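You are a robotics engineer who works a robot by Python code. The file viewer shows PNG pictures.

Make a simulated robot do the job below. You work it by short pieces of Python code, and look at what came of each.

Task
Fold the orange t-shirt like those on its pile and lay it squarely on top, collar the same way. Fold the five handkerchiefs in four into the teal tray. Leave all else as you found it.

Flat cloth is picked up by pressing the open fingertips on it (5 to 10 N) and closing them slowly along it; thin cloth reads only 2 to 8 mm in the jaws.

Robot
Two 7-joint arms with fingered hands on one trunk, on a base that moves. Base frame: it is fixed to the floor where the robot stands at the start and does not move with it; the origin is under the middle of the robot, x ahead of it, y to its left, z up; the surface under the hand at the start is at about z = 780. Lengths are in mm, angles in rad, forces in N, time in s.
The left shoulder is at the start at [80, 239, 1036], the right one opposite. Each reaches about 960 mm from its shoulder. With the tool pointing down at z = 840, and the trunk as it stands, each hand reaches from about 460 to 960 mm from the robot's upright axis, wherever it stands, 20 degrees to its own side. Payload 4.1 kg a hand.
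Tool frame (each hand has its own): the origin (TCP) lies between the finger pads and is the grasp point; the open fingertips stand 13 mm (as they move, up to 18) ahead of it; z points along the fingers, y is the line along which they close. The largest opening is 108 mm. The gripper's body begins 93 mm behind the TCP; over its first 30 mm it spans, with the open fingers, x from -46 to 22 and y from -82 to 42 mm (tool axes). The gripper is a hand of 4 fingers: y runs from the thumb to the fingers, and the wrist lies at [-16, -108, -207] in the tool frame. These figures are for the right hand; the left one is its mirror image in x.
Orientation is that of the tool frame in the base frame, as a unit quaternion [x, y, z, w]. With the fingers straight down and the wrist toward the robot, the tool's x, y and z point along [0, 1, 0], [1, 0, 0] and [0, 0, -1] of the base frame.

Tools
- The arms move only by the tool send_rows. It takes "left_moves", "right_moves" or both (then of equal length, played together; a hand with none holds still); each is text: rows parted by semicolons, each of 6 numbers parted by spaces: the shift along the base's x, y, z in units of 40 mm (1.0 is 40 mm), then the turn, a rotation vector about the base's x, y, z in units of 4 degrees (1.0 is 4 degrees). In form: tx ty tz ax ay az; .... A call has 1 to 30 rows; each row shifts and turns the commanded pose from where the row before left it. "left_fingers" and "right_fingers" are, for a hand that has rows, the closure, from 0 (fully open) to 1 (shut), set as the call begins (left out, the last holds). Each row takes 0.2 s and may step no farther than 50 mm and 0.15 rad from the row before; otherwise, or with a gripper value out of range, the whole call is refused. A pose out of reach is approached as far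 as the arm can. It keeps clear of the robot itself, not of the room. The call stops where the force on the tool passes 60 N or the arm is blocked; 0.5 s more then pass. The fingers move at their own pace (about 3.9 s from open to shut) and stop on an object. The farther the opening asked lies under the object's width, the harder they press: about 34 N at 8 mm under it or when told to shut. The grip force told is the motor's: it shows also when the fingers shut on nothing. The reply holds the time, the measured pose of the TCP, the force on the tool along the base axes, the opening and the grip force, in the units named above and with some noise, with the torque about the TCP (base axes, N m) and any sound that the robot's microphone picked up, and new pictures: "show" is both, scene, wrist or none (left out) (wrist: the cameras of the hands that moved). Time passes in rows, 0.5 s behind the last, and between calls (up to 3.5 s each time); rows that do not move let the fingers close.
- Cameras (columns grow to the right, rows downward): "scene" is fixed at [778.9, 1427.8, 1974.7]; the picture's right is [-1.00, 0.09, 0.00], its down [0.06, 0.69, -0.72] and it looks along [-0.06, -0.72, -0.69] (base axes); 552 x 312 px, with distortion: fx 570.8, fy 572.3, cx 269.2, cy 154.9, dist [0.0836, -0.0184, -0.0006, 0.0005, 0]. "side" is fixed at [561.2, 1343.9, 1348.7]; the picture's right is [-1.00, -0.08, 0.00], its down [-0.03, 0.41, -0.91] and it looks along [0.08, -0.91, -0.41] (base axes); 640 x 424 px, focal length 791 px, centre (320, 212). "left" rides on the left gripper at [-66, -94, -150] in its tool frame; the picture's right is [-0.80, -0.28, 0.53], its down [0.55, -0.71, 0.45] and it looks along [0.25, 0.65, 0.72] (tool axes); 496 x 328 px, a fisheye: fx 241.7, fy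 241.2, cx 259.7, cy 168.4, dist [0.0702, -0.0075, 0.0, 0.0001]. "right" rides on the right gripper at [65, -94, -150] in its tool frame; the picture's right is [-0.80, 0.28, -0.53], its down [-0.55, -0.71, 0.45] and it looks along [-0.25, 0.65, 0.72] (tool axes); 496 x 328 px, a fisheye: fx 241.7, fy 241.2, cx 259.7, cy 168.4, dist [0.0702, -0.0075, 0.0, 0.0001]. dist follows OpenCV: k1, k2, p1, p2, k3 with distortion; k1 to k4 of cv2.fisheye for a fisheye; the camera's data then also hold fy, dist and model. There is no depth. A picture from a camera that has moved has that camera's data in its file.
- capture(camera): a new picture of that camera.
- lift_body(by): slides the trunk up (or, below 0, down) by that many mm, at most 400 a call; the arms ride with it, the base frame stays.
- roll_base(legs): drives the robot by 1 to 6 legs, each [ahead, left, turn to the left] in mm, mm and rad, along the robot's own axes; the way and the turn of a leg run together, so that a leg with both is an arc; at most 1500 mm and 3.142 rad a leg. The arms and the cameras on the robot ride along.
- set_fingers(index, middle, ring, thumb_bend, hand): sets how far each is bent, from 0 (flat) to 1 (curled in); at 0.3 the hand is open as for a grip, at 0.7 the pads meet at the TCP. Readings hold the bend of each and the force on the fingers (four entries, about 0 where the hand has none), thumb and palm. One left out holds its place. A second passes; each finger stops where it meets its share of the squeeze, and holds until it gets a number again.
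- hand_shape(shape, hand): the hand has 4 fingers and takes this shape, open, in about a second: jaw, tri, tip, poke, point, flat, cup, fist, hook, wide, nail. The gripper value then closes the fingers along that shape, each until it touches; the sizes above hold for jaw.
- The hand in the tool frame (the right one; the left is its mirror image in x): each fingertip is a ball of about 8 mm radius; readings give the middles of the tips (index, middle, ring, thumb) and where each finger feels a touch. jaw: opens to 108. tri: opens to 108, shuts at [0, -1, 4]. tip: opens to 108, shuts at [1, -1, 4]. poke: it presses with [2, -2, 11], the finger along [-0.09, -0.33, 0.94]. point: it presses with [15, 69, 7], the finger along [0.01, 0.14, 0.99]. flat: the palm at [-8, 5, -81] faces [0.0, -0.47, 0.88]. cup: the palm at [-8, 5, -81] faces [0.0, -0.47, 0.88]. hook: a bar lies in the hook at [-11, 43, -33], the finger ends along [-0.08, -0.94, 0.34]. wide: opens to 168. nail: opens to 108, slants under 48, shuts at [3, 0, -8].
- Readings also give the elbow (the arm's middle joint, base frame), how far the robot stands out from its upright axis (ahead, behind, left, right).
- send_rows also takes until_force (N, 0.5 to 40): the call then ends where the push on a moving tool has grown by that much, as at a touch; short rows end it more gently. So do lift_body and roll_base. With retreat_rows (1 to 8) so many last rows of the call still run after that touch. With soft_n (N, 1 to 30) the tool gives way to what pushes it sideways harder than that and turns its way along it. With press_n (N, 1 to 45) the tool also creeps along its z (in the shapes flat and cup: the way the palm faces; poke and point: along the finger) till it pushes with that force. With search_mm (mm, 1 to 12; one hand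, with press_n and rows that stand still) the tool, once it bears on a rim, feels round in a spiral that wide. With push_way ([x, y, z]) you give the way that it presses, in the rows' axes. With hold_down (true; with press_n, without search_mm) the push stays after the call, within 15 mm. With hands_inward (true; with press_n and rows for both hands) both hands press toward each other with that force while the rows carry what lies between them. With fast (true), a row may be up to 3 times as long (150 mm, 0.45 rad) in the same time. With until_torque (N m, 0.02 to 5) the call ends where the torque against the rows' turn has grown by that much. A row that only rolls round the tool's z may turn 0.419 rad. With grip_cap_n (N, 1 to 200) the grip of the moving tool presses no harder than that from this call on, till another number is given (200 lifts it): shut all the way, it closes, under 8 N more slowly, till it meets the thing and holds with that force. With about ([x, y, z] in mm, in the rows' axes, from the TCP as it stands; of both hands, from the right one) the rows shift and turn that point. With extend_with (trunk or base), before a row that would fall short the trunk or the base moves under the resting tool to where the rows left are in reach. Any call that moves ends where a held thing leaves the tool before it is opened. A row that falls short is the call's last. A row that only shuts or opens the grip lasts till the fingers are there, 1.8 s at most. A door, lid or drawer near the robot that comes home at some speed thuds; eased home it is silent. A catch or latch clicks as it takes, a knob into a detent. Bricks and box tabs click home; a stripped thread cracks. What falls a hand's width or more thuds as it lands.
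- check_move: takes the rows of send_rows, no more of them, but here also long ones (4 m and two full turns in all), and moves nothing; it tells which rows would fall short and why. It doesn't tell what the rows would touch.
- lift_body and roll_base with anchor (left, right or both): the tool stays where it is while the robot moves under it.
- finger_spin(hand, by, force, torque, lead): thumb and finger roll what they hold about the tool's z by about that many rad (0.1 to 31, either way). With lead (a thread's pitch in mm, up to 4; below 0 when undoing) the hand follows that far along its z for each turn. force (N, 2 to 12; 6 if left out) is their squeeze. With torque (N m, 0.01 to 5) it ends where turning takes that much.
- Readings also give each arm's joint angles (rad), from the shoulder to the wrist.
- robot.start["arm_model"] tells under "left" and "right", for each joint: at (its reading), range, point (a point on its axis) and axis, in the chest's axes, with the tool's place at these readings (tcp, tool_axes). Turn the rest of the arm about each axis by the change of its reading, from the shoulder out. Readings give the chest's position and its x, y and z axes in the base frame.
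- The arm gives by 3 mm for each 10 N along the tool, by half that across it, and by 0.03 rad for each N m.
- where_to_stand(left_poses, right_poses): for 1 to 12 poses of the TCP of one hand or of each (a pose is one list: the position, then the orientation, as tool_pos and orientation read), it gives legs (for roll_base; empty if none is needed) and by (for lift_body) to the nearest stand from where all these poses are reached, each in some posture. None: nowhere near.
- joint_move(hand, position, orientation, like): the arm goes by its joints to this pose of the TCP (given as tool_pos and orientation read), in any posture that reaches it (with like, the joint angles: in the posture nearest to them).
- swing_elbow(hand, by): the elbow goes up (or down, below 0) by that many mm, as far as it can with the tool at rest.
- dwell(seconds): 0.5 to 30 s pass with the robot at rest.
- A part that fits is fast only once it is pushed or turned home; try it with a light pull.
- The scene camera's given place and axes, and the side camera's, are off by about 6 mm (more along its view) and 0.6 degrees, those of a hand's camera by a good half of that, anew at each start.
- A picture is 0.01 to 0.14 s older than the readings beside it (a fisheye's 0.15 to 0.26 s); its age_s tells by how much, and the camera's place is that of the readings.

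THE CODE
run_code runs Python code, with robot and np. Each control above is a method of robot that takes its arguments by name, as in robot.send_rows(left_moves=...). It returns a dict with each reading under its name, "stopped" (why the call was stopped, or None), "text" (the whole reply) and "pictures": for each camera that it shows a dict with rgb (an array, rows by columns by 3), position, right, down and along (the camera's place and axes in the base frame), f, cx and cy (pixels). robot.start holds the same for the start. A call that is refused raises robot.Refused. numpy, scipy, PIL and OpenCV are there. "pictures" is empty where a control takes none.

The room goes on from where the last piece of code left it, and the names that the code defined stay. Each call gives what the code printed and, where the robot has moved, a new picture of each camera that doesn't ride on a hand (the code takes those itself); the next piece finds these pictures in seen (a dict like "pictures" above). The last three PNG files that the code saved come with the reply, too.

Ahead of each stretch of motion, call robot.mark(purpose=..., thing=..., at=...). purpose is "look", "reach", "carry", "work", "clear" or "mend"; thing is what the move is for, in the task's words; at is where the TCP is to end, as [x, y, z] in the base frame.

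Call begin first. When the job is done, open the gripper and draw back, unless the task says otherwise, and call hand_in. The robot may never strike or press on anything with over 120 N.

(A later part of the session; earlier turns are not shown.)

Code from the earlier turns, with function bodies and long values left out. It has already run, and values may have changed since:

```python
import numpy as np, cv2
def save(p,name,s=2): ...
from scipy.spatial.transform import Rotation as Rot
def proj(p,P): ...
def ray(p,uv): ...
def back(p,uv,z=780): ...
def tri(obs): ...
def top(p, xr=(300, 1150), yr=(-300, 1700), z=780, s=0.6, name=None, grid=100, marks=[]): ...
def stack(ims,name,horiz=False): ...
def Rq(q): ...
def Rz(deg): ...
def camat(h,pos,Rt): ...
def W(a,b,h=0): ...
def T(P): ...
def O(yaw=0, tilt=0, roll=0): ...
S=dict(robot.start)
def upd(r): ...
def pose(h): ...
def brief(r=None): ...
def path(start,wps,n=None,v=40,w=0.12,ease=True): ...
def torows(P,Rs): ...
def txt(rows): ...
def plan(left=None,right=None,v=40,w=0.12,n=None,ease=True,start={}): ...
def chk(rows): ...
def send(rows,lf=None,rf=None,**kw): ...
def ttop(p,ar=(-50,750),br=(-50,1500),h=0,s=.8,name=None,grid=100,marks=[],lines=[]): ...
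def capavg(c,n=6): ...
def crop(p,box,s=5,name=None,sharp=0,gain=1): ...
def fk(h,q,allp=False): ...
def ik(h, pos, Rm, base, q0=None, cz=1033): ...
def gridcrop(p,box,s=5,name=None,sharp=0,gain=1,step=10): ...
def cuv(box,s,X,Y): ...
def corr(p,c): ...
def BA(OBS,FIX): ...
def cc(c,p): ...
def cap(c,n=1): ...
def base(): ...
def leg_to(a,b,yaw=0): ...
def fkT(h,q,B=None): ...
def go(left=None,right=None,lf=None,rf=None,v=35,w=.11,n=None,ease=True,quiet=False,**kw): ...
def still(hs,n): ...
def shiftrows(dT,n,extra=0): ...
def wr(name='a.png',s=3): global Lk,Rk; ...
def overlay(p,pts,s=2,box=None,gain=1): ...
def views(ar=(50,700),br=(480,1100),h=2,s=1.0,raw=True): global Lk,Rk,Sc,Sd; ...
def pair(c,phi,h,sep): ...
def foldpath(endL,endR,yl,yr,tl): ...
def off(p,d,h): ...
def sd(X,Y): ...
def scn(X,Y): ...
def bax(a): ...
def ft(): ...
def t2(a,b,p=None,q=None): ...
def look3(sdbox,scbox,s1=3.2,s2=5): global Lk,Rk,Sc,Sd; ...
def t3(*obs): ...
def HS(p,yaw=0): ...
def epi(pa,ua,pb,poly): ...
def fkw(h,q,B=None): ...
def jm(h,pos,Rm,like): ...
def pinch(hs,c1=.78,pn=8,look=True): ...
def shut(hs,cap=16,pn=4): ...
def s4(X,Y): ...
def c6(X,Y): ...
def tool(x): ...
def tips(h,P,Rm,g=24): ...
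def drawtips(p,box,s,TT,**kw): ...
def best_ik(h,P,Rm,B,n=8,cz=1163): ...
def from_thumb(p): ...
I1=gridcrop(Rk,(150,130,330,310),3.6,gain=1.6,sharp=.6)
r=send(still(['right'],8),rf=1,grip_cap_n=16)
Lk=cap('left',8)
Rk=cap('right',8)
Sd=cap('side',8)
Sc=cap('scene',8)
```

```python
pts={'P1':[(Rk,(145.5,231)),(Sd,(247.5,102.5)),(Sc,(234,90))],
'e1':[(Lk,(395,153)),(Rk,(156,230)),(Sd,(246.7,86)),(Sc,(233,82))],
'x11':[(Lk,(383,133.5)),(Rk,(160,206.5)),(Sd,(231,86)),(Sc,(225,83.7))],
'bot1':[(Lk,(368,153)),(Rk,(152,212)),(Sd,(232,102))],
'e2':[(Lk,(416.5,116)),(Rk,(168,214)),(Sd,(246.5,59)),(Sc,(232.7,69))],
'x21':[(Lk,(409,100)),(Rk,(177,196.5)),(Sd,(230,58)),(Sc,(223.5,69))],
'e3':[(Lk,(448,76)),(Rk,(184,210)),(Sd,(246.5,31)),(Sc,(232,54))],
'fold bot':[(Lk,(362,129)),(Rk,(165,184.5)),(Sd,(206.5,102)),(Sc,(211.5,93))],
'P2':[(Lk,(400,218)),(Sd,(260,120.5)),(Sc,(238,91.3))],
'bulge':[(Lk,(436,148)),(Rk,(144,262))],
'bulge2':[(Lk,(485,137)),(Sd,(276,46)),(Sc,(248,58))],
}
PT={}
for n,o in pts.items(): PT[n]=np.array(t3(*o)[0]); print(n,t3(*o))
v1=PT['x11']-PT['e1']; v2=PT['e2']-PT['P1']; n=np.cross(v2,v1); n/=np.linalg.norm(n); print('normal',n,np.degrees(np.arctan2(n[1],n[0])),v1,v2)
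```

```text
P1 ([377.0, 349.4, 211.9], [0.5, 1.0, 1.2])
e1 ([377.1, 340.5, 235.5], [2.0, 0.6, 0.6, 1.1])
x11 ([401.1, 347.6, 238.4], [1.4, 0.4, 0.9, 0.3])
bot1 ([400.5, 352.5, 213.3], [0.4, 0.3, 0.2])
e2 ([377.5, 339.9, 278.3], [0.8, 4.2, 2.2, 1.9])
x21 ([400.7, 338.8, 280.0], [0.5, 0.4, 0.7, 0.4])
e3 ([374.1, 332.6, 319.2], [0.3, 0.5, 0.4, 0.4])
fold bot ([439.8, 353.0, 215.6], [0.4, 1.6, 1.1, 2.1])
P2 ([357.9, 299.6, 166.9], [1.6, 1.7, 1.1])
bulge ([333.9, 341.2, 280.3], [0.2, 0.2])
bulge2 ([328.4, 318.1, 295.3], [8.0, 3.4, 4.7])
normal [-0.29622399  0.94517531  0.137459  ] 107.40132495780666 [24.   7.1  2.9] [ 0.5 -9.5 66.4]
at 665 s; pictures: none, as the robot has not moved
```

```python
Rg=O(60,0,-78); Pg=W(389,349.5,234)
wp=[(W(330,405,232),O(48,0,-65)),(W(354,366,238),Rg)]
print(chk(plan(left=wp+[(Pg,Rg)]))[:300]); print(np.round(S['left_joint angles'],2))
robot.mark(purpose='reach',thing='purple handkerchief',at=Pg.tolist())
go(left=wp,lf=.78,v=25,w=.09); print(np.round(S['left_joint angles'],2))
Lk=cap('left',4);Rk=cap('right',4);Sd=cap('side',6)
TT=tips('left',Pg,Rg,g=20.5)
stack([drawtips(Lk,(190,90,420,310),3.4,TT,sharp=.8,gain=1.4),drawtips(Rk,(70,150,290,310),3.4,TT,sharp=.8,gain=1.4)],'a.png',True)
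```

```text
every row is in reach
left fingertips at the last pose, as now bent (base frame): [[795.0, 171.0, 1024.0], [791.0, 173.0, 1005.0], [785.0, 176.0, 989.0], [777.0, 132.0, 1014.0]]
[ 1.42  1.35 -1.74  2.26  0.34 -0.8   2.55]
12 rows
t 668.4 stopped None
  left T [354.  365.8 237.8] yaw 60.1 z [ 0.85 -0.49 -0.2 ] F [-2.7, -2.3, 1.3] open 21.2 grip 0.0 ff [0.0, 0.1, 0.1, 0.0, 0.0, 0.0] elbow [ 13. 676. 166.]
  right T [384.5 280.6 335. ] yaw -5.0 z [ 0.  0. -1.] F [2.9, -1.2, -2.2] open 0.0 grip 15.6 ff [0.0, 0.1, 0.0, 0.0, 0.1, 0.1] elbow [144. -31. 444.]
[ 0.74  0.65 -1.04  2.07 -0.43 -1.52  2.84]
at 668 s; pictures: scene, side, a.png
```

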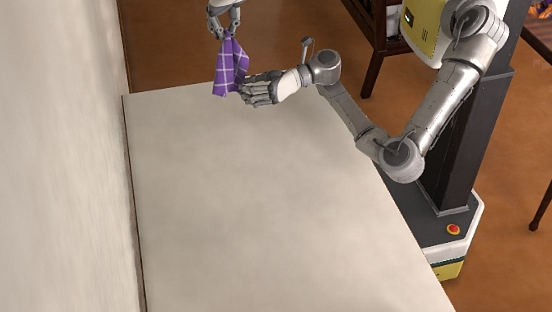

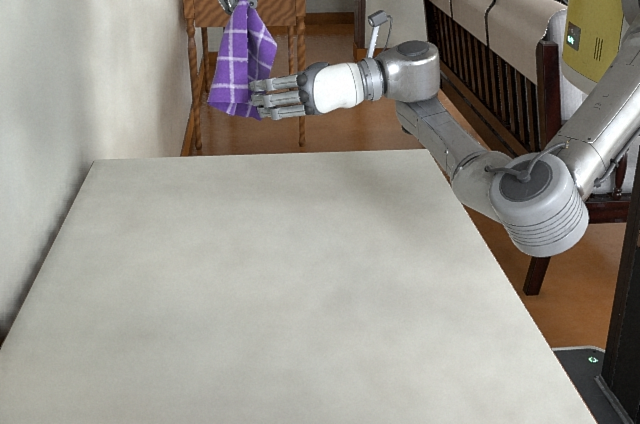

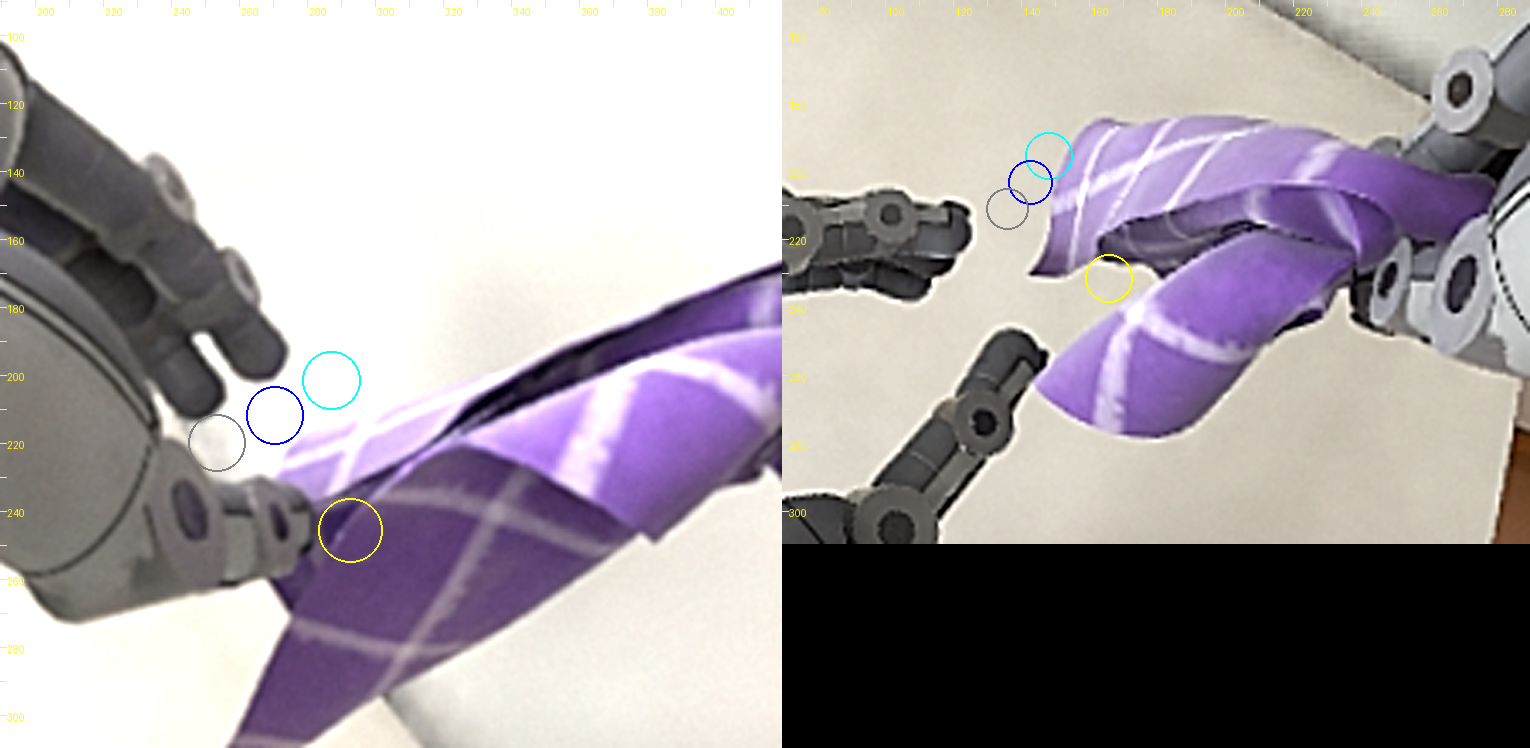

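```python
go(left=[(W(370,351.5,235),Rg),(W(389,349,234),Rg)],n=6)
Lk=cap('left',4);Rk=cap('right',4)
stack([gridcrop(Lk,(190,90,420,310),3.4,sharp=.8,gain=1.3),gridcrop(Rk,(70,150,290,310),3.4,sharp=.8,gain=1.4)],'a.png',True)
```

```text
6 rows
t 670.1 stopped None
  left T [388.7 349.2 234. ] yaw 60.0 z [ 0.85 -0.49 -0.21] F [-3.2, -2.4, 0.1] open 21.2 grip 0.2 ff [0.0, 0.0, 0.1, 0.0, 0.1, 0.1] elbow [  8. 627. 128.]
  right T [384.6 280.2 335. ] yaw -5.0 z [ 0.  0. -1.] F [1.4, -1.0, -1.6] open 0.0 grip 15.9 ff [0.1, 0.1, 0.0, 0.1, 0.1, 0.0] elbow [144. -31. 444.]
at 670 s; pictures: scene, side, a.png
```

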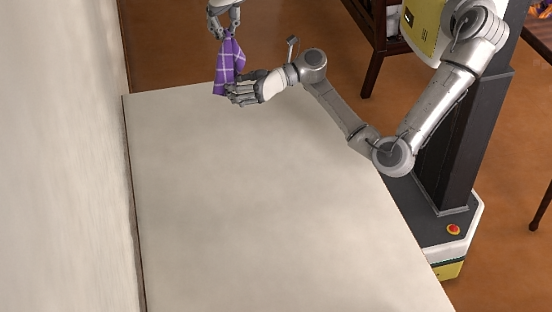

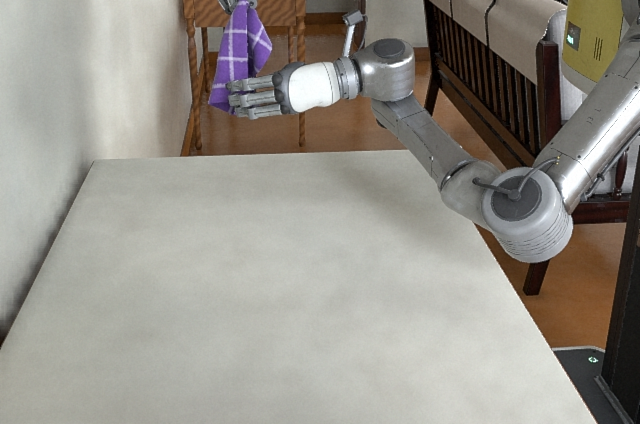

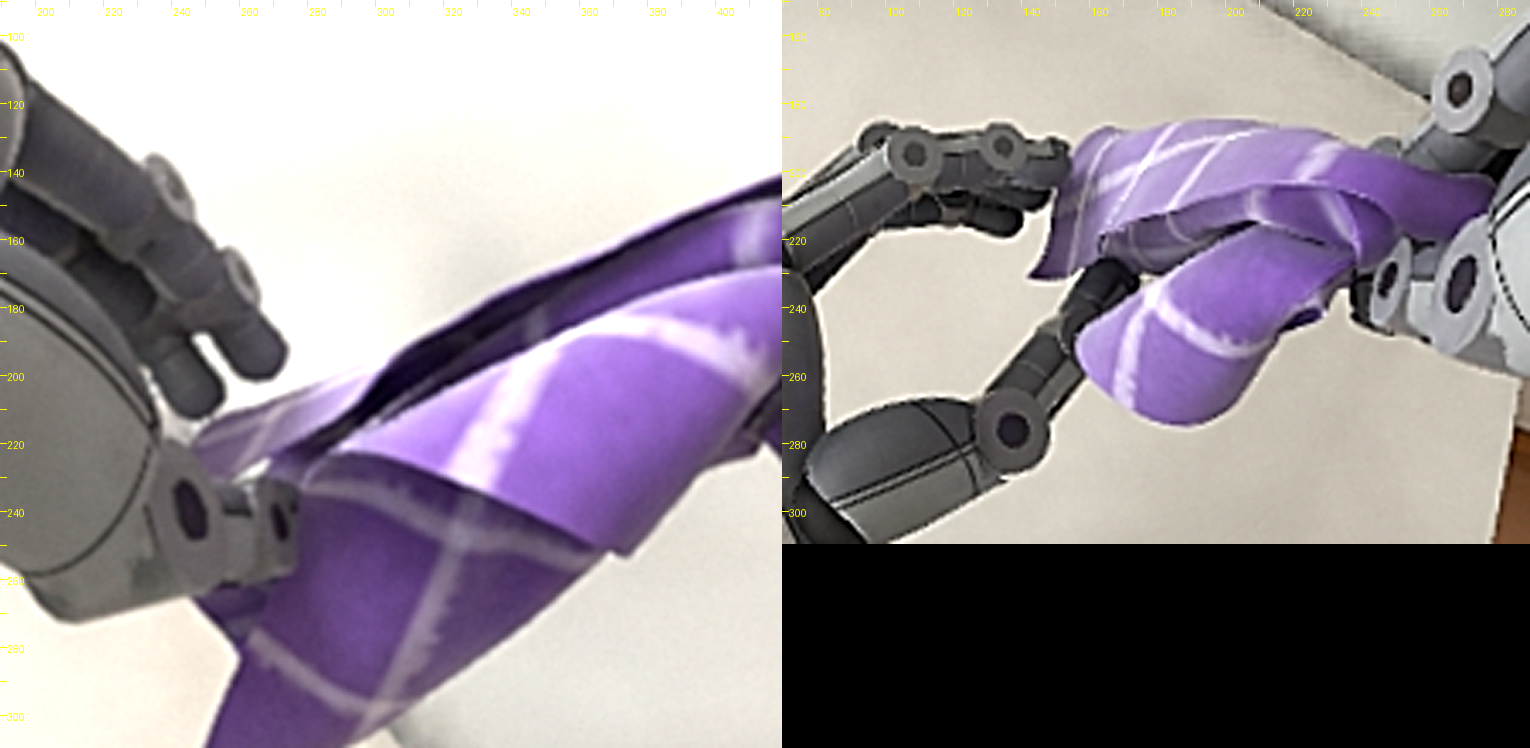

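```python
rows={'left':np.r_[shiftrows((3,1,0),2),np.zeros((3,6))]}
r=send(rows,lf=1,grip_cap_n=16); brief(r); ft()
Lk=cap('left',4);Rk=cap('right',4)
stack([gridcrop(Lk,(190,90,420,310),3.4,sharp=.8,gain=1.3),gridcrop(Rk,(70,150,290,310),3.4,sharp=.8,gain=1.4)],'a.png',True)
```

```text
t 671.6 stopped None
  left T [391.6 349.3 234.3] yaw 60.0 z [ 0.85 -0.49 -0.21] F [-3.0, -6.0, 0.2] open 0.0 grip 15.5 ff [0.1, 0.1, 0.0, 0.0, 0.1, 0.1] elbow [  2. 615. 115.]
  right T [384.6 280.1 335. ] yaw -5.0 z [ 0.  0. -1.] F [1.5, -1.0, -0.8] open 0.0 grip 15.8 ff [0.1, 0.0, 0.0, 0.0, 0.1, 0.0] elbow [144. -31. 444.]
['left_fingertips: [[-10.0, 5.2, 5.3], [9.6, 3.2, 4.5], [27.5, 1.5, 1.1], [-1.1, -5.4, 5.4]]', 'right_fingertips: [[13.5, 1.6, 4.5], [-9.8, 2.8, 5.2], [-27.1, -0.3, 0.9], [1.5, -10.6, 3.6]]']
at 672 s; pictures: scene, side, a.png
```

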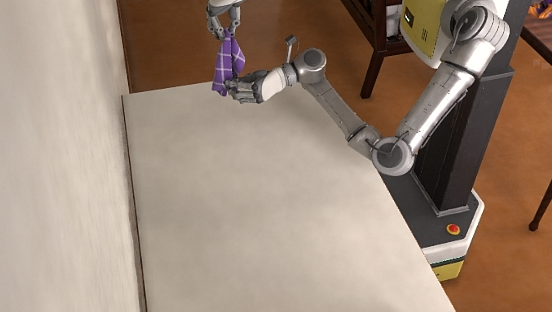

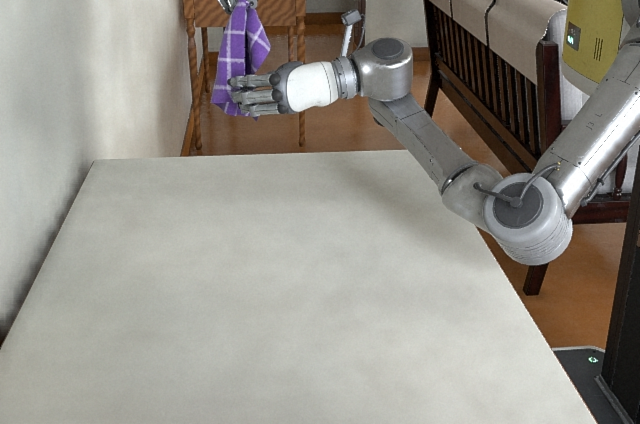

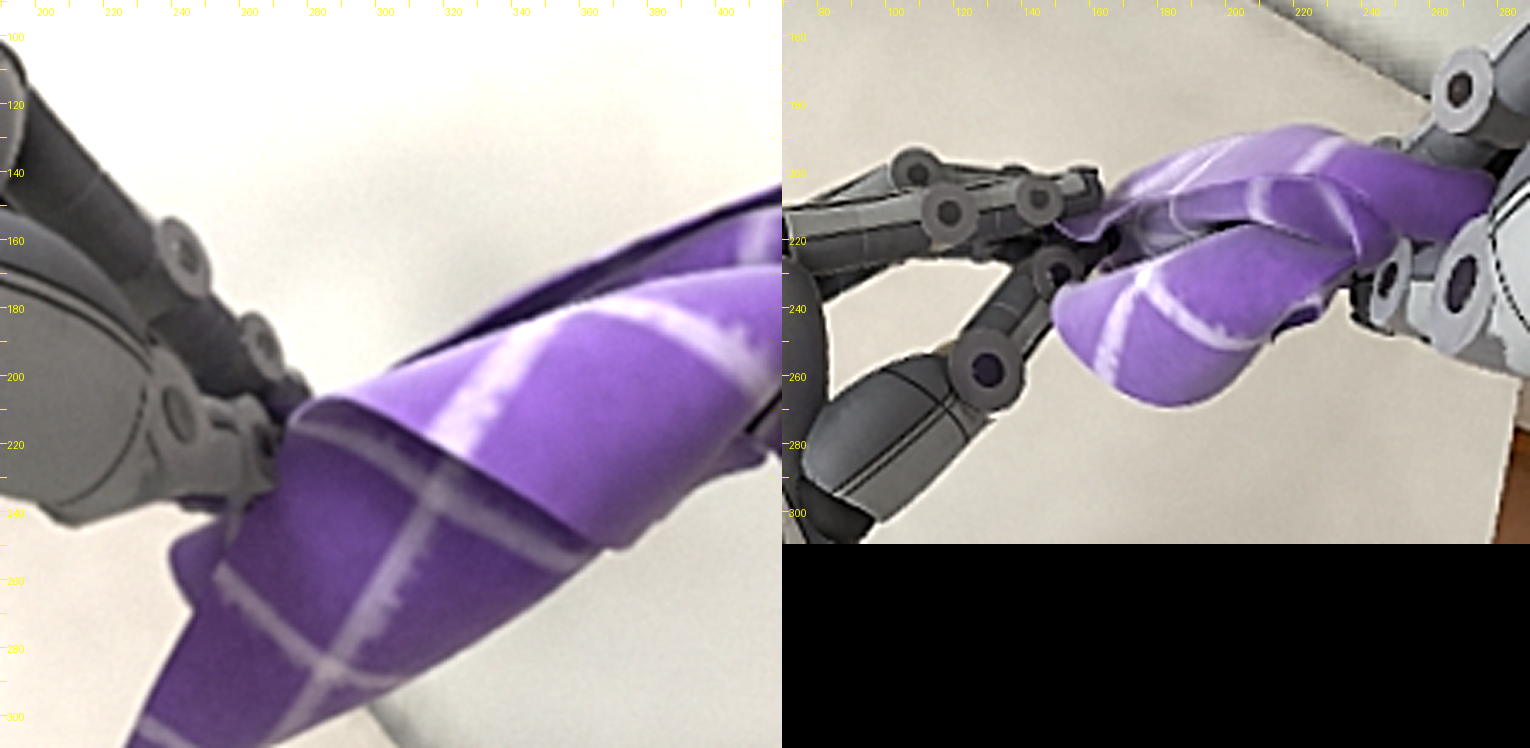

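```python
def clearance(rows):
    st={h:pose(h) for h in rows}; out=[]
    for i in range(len(rows['left'])):
        pts={}
        for h in rows:
            p,Rm=st[h]; r=rows[h][i]; p=p+r[:3]*40; Rm=Rot.from_rotvec(np.radians(r[3:]*4)).as_matrix()@Rm; st[h]=(p,Rm)
            sg=1 if h=='right' else -1
            pts[h]=[p,p+Rm@[65*sg,-94,-150],p+Rm@[-16*sg,-108,-207],p+Rm@[-12*sg,-20,-110]]
        L,R_=pts['left'],pts['right']; d=lambda a,b:np.linalg.norm(a-b)
        out.append([d(L[0],R_[0]),d(L[1],R_[1]),min(d(L[1],R_[2]),d(L[1],R_[3]),d(R_[1],L[2]),d(R_[1],L[3])),min(d(L[2],R_[2]),d(L[3],R_[3]))])
    out=np.array(out); print('tcp max',out[:,0].max().round(),'cam-cam',out[:,1].min().round(),'cam-body',out[:,2].min().round(),'body-body',out[:,3].min().round())
Lp=[(W(398,400,290),O(48,0,-40)),(W(385,372,350),O(36,0,2))]
Rp=[(W(360,258,285),O(-22,0,26)),(W(340,285,240),O(-42,0,48))]
rows=plan(Lp,Rp,v=22,w=.1); clearance(rows); print(len(rows['left']),chk(rows)[:200])
```

```text
tcp max 149.0 cam-cam 75.0 cam-body 127.0 body-body 206.0
17 every row is in reach
left fingertips at the last pose, as now bent (base frame): [[787.0, 171.0, 1126.0], [771.0, 186.0, 1127.0], [755.0, 196.0, 1133.0], [774.0, 172.0, 1128.0]]
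right fingertips at t
at 675 s; pictures: scene, side
```

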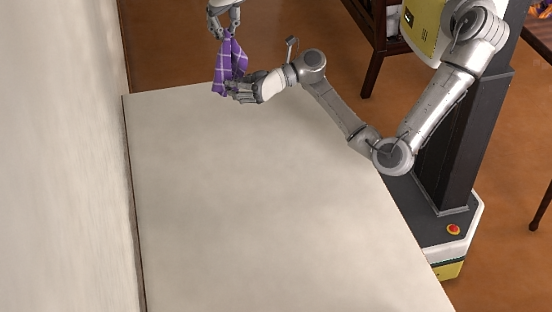

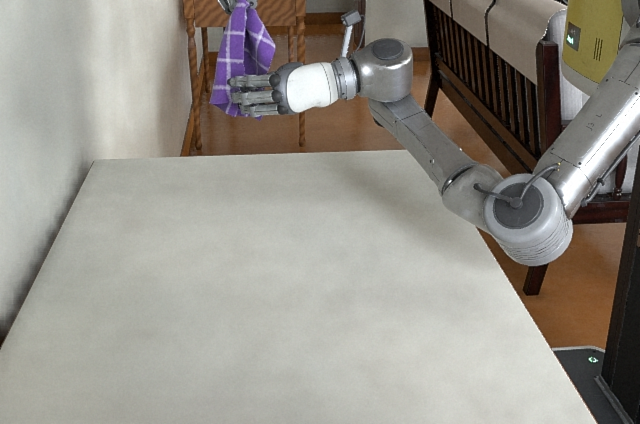

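```python
robot.mark(purpose='work',thing='purple handkerchief',at=W(385,372,350).tolist())
r=send(rows); brief(r)
look3((190,0,370,220),(180,0,320,150),s1=3.4,s2=5)
```

```text
t 679.9 stopped None
  left T [385.7 371.7 350.2] yaw 36.4 z [-0.02  0.02 -1.  ] F [0.0, 2.0, -1.2] open 0.0 grip 16.2 ff [0.0, 0.0, 0.0, 0.0, 0.0, 0.0] elbow [123. 604. 467.]
  right T [341.3 284.9 239.8] yaw -42.2 z [ 0.5   0.55 -0.67] F [0.1, 0.4, 0.1] open 0.0 grip 15.9 ff [0.1, 0.0, 0.0, 0.1, 0.1, 0.1] elbow [109. -83. 257.]
at 680 s; pictures: scene, side, a.png, c.png
```

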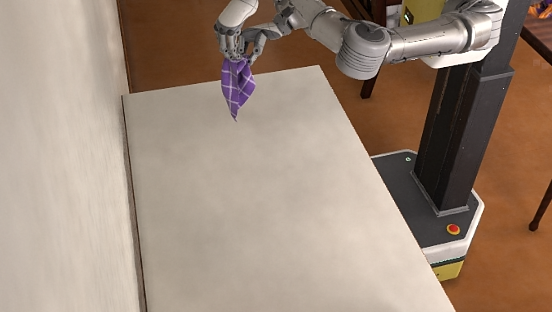

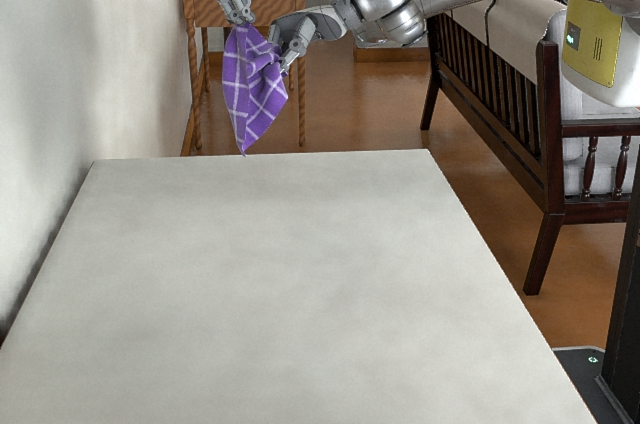

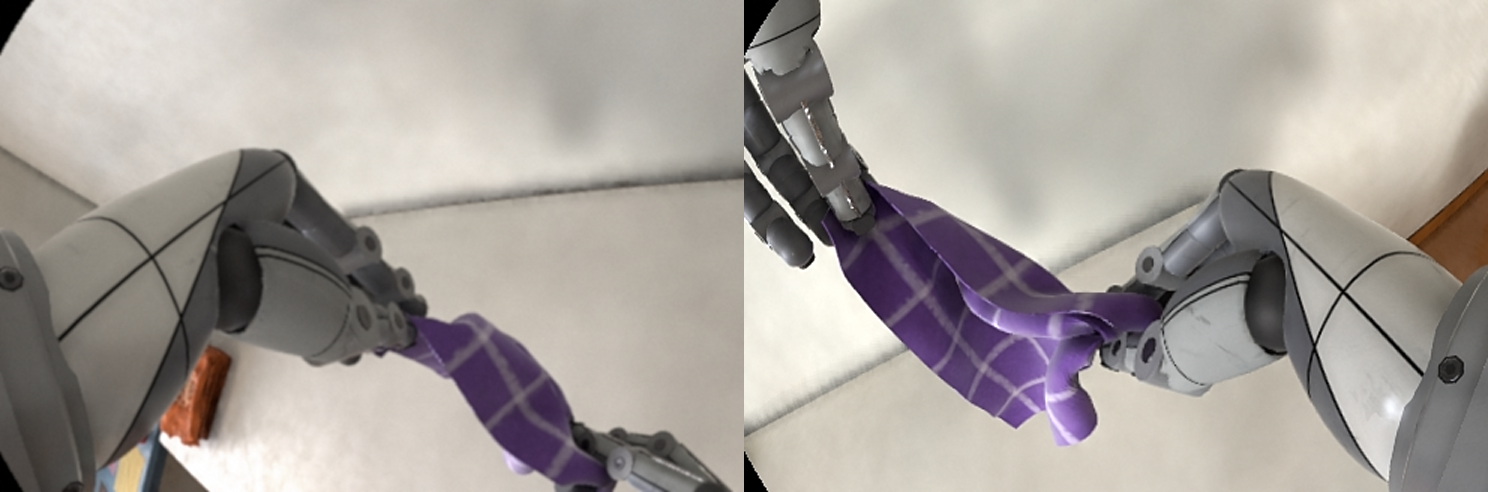

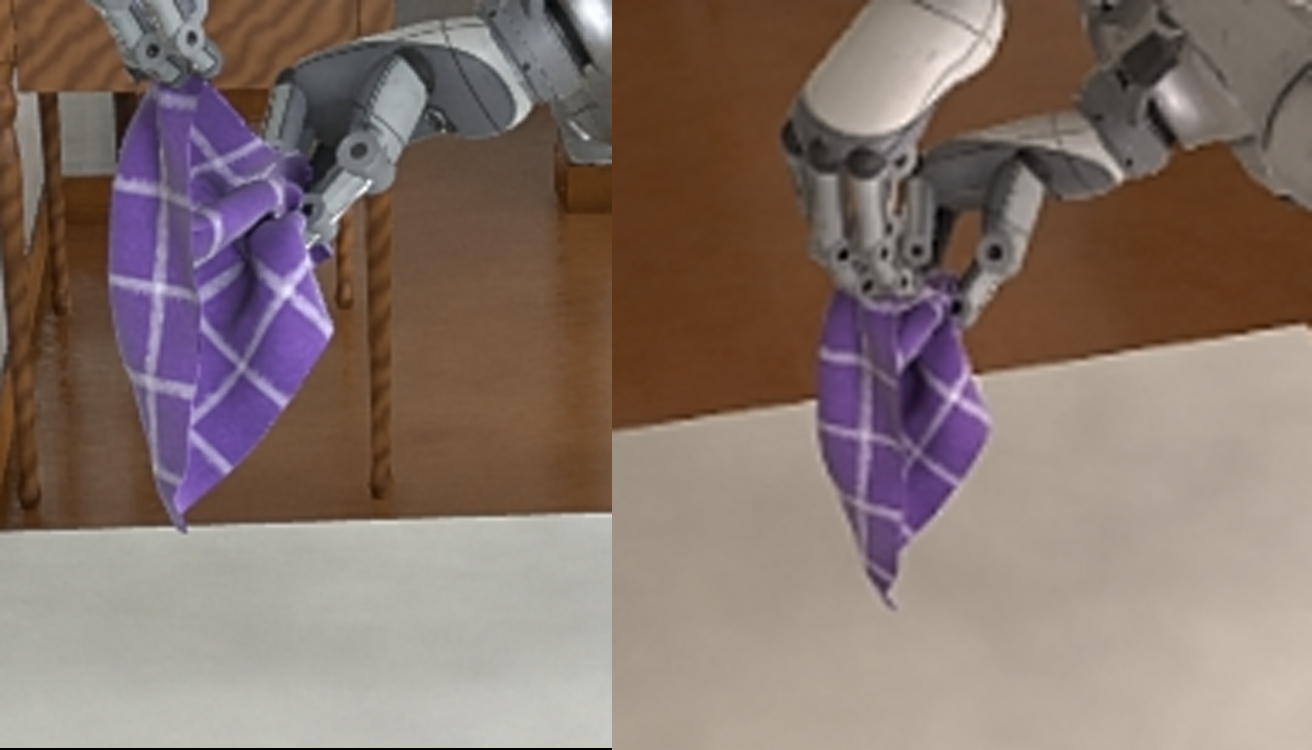

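```python
robot.mark(purpose='clear',thing='purple handkerchief',at=W(312,250,248).tolist())
rows={'right':np.r_[np.zeros((3,6)),shiftrows((-30,-36,6),5)]}
r=send(rows,rf=.7); brief(r)
upd(robot.dwell(seconds=1.0))
look3((190,0,370,220),(180,0,320,150),s1=3.4,s2=5)
```

```text
t 682.9 stopped None
  left T [385.6 371.4 350.2] yaw 36.4 z [-0.02  0.02 -1.  ] F [0.2, 2.2, -1.5] open 0.0 grip 16.4 ff [0.0, 0.0, 0.0, 0.1, 0.0, 0.0] elbow [123. 604. 467.]
  right T [311.6 248.7 246. ] yaw -42.3 z [ 0.5   0.55 -0.67] F [0.6, -0.1, -0.9] open 33.0 grip 0.0 ff [0.0, 0.0, 0.1, 0.1, 0.1, 0.0] elbow [  95. -117.  254.]
at 684 s; pictures: scene, side, a.png, c.png
```

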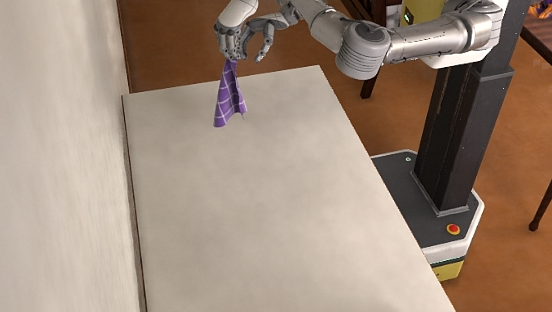

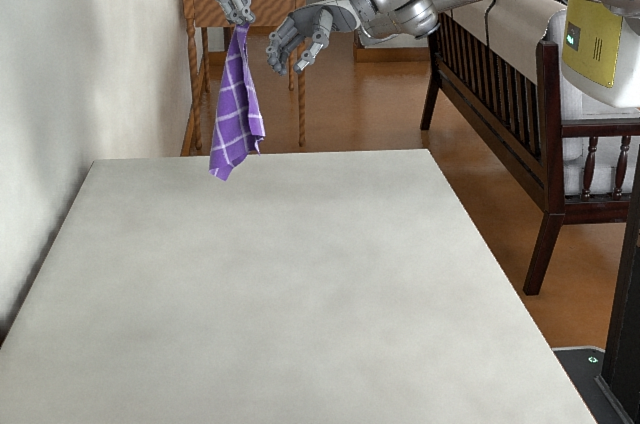

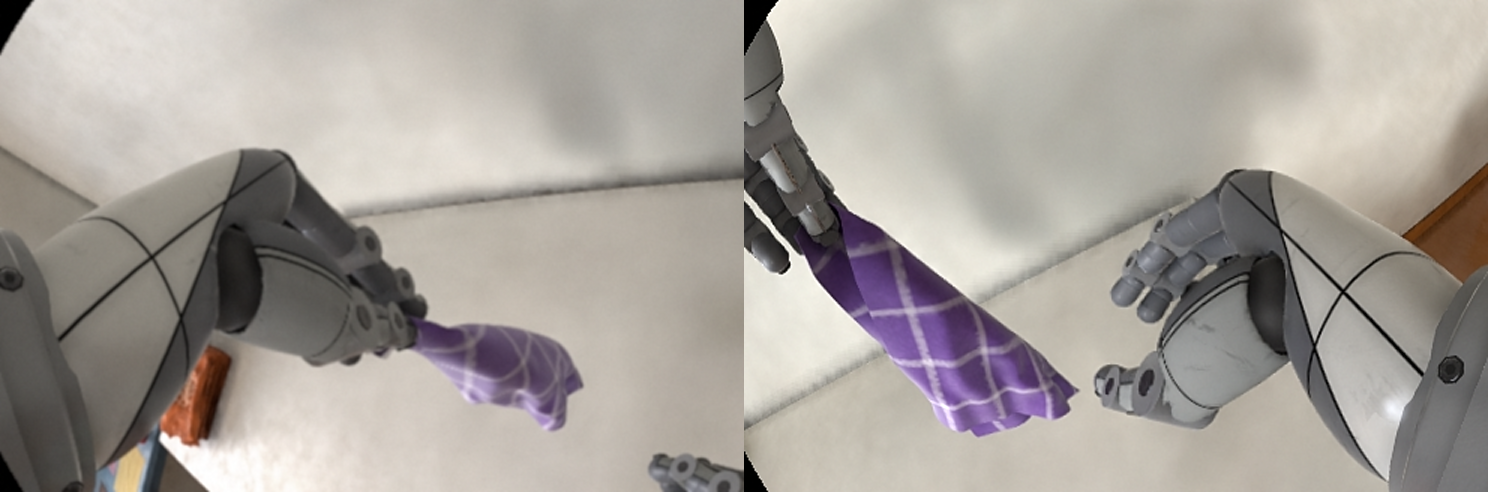

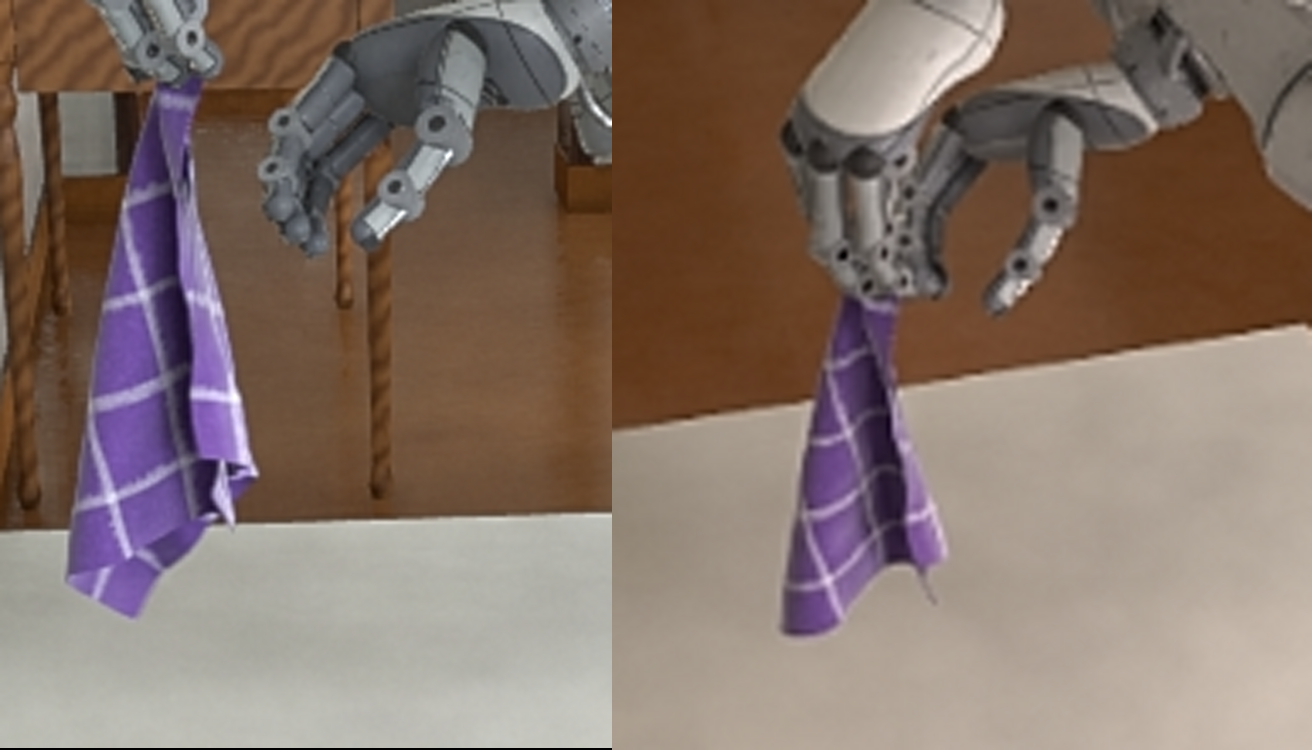

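```python
Lk=cap('left',8);Rk=cap('right',8);Sd=cap('side',10);Sc=cap('scene',10)
stack([gridcrop(Lk,(255,195,400,300),5,sharp=.8,gain=1.5),gridcrop(Rk,(25,120,235,300),3.8,sharp=.8,gain=1.6)],'a.png',True)
stack([gridcrop(Sd,(200,15,280,190),6,sharp=.8,gain=1.3),gridcrop(Sc,(205,50,255,135),12,sharp=.7,gain=1.3)],'c.png',True)
```

```text
at 688 s; pictures: a.png, c.png
```

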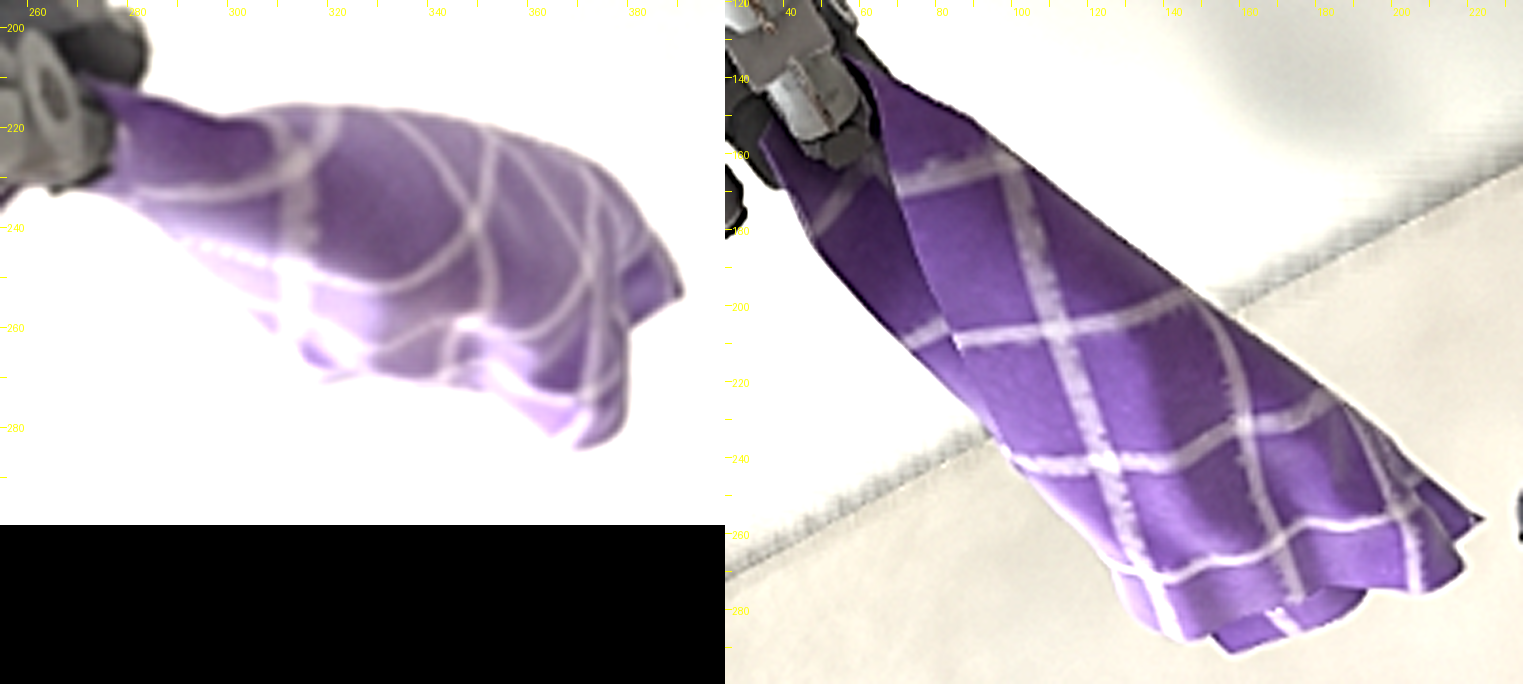

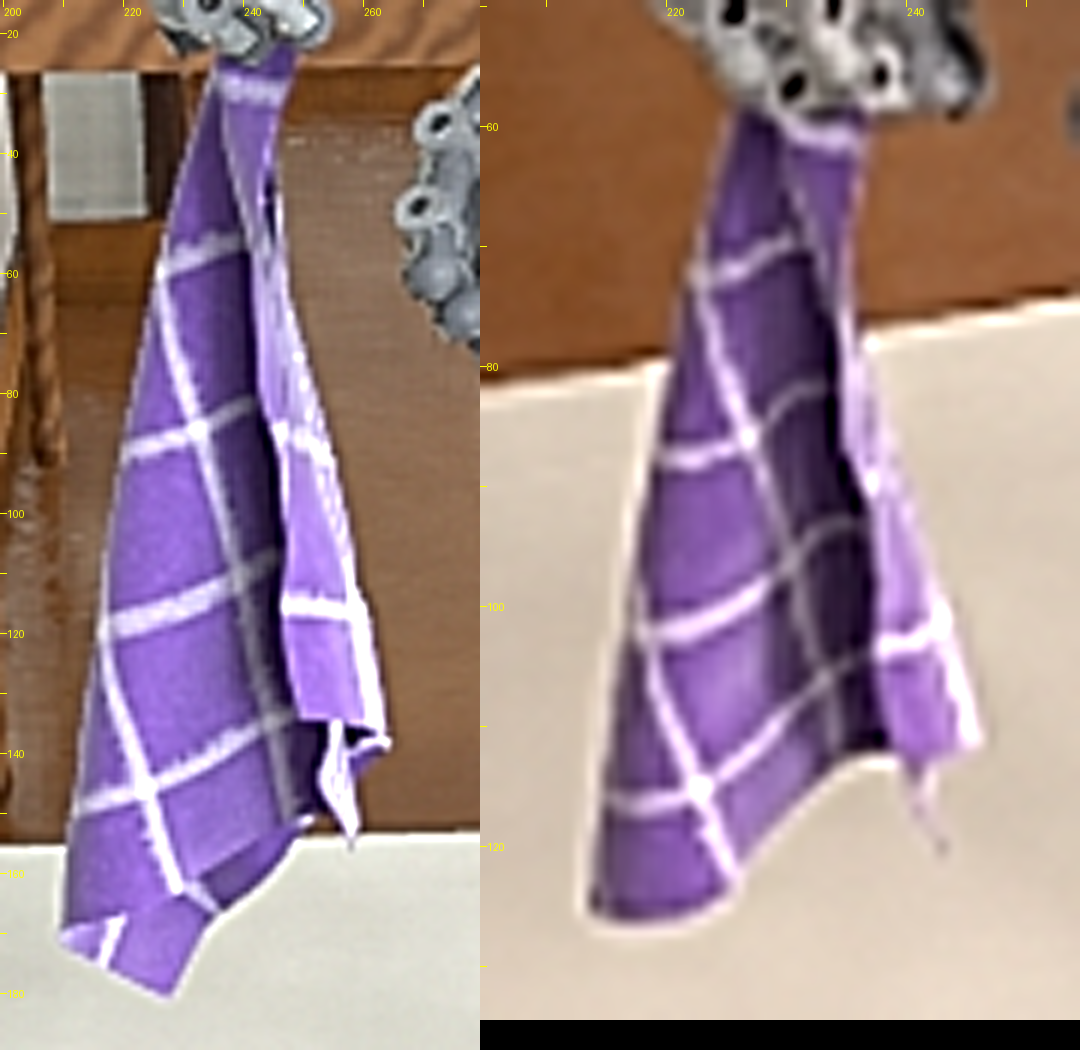

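```python
pts={'P4':[(Sd,(249,134)),(Sc,(238.5,112.5)),(Lk,(316,271))],
'P4b':[(Sd,(249,134)),(Sc,(238.5,112.5))],
'e5':[(Sd,(246.5,115.5)),(Sc,(237.5,103.5))],
'x5':[(Sd,(259,116)),(Sc,(243,102)),(Rk,(134,271))],
'bot5':[(Sd,(264,138)),(Sc,(245.7,111.5)),(Rk,(141,287))],
'e4':[(Sd,(246,87)),(Sc,(237,89.5)),(Rk,(96,240))],
'x4':[(Rk,(123,241)),(Lk,(346,259))],
'e3':[(Rk,(84,209)),(Lk,(312,246))],
'x3':[(Rk,(110,206)),(Lk,(349,237))],
'e2':[(Rk,(69,169)),(Lk,(282,233))],
'x2':[(Rk,(99,162)),(Lk,(313,226))],
'P2':[(Sd,(258,156)),(Sc,(243,120.5)),(Rk,(156,291))],
'P3':[(Sd,(227.5,180.5)),(Rk,(221,256)),(Lk,(391,253))],
'lobe far':[(Sd,(209.5,170.5)),(Sc,(214,125))],
'lobe right':[(Rk,(210,274)),(Lk,(374,283))],
}
for n,o in pts.items(): print(n,t3(*o))
```

```text
P4 ([369.7, 392.1, 170.2], [7.0, 6.9, 12.6])
P4b ([376.9, 403.0, 176.5], [1.0, 1.0])
e5 ([378.6, 399.7, 205.3], [0.1, 0.1])
x5 ([360.8, 389.4, 200.2], [1.3, 1.1, 0.8])
bot5 ([356.0, 400.1, 171.4], [3.7, 1.4, 2.5])
e4 ([377.4, 398.7, 250.3], [1.1, 1.3, 0.6])
x4 ([365.9, 349.4, 245.9], [18.3, 18.3])
e3 ([372.2, 364.1, 290.4], [12.0, 12.0])
x3 ([383.9, 342.1, 274.6], [18.7, 18.7])
e2 ([378.7, 364.3, 327.1], [0.8, 0.8])
x2 ([389.6, 344.5, 314.3], [0.6, 0.6])
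P2 ([364.6, 398.8, 140.2], [1.5, 0.9, 0.7])
P3 ([412.6, 311.1, 67.0], [3.7, 5.8, 8.2])
lobe far ([442.0, 349.3, 99.1], [0.5, 0.5])
lobe right ([353.1, 319.8, 141.7], [3.4, 3.4])
at 688 s; pictures: none, as the robot has not moved
```

```python
Lp=[(W(350,385,360),O(-10,4,0)),(W(315,392,365),O(-55,6,0)),(W(295,395,368),O(-98,0,0))]
Rp=[(W(335,245,230),O(-10,0,50)),(W(365,275,205),O(36,0,58))]
rows=plan(Lp,Rp,v=22,w=.115); clearance(rows); print(len(rows['left']),chk(rows)[:300])
for yr,rr in [(40,65),(50,65),(40,78)]:
    print(yr,rr,best_ik('right',W(322,395,172),O(yr,0,rr),base(),n=3))
print(best_ik('left',*Lp[-1],base(),n=1))
```

```text
tcp max 214.0 cam-cam 153.0 cam-body 197.0 body-body 262.0
24 every row is in reach
left fingertips at the last pose, as now bent (base frame): [[670.0, 179.0, 1145.0], [692.0, 179.0, 1145.0], [710.0, 185.0, 1150.0], [680.0, 187.0, 1146.0]]
right fingertips at the last pose, as now bent (base frame): [[781.0, 100.0, 992.0], [789.0, 93.0, 976.0], [797.0, 84.0, 
40 65 (np.float64(0.7216556400313026), array([ 0.96373967,  0.32022564, -0.61656155,  1.34913377,  1.70458213,
       -1.00338224,  0.43713807]))
50 65 (np.float64(0.5867784408569165), array([ 1.02541117,  0.18534844, -0.43752706,  1.10213881,  1.7139921 ,
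       -1.29204884,  0.22078763]))
40 78 (np.float64(0.5871860854241373), array([ 0.87406771,  0.18575609, -0.38819108,  1.24142769,  1.72866069,
       -1.12783063,  0.37453042]))
(np.float64(0.24971343426976245), array([ 1.2967413 ,  0.77845595, -0.46797924,  1.5819959 ,  1.89294327,
       -1.75741657, -0.5545401 ]))
at 692 s; pictures: scene, side
```

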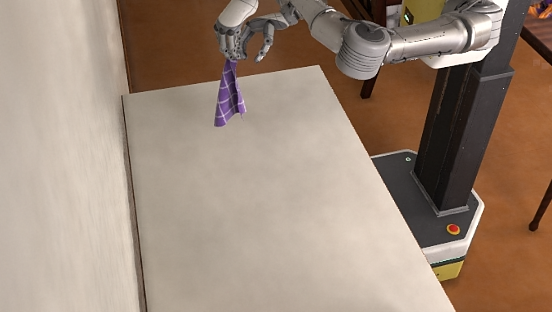

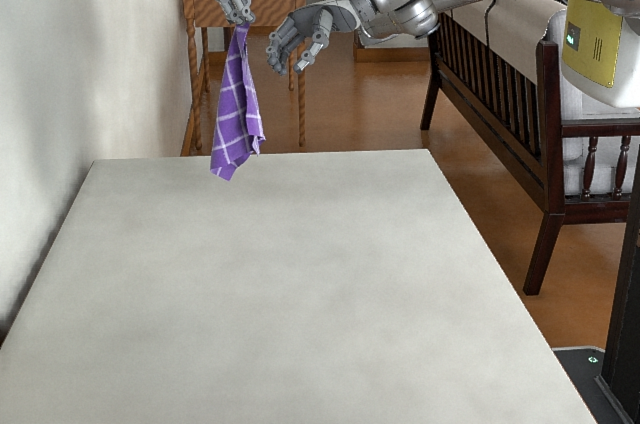

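```python
brief()
print({h:x.shape for h,x in rows.items()})
look3((330,60,640,330),(300,60,480,220),2.5,4)
```

```text
t 683.9 stopped None
  left T [385.6 371.4 350.2] yaw 36.4 z [-0.02  0.02 -1.  ] F [-0.1, 2.2, -1.5] open 0.0 grip 15.5 ff [0.0, 0.0, 0.1, 0.0, 0.0, 0.1] elbow [123. 603. 467.]
  right T [311.7 249.2 246. ] yaw -42.2 z [ 0.5   0.55 -0.67] F [1.0, -0.3, -0.7] open 33.0 grip 0.0 ff [0.1, 0.0, 0.0, 0.0, 0.1, 0.0] elbow [  95. -116.  254.]
{'left': (24, 6), 'right': (24, 6)}
at 696 s; pictures: a.png, c.png
```

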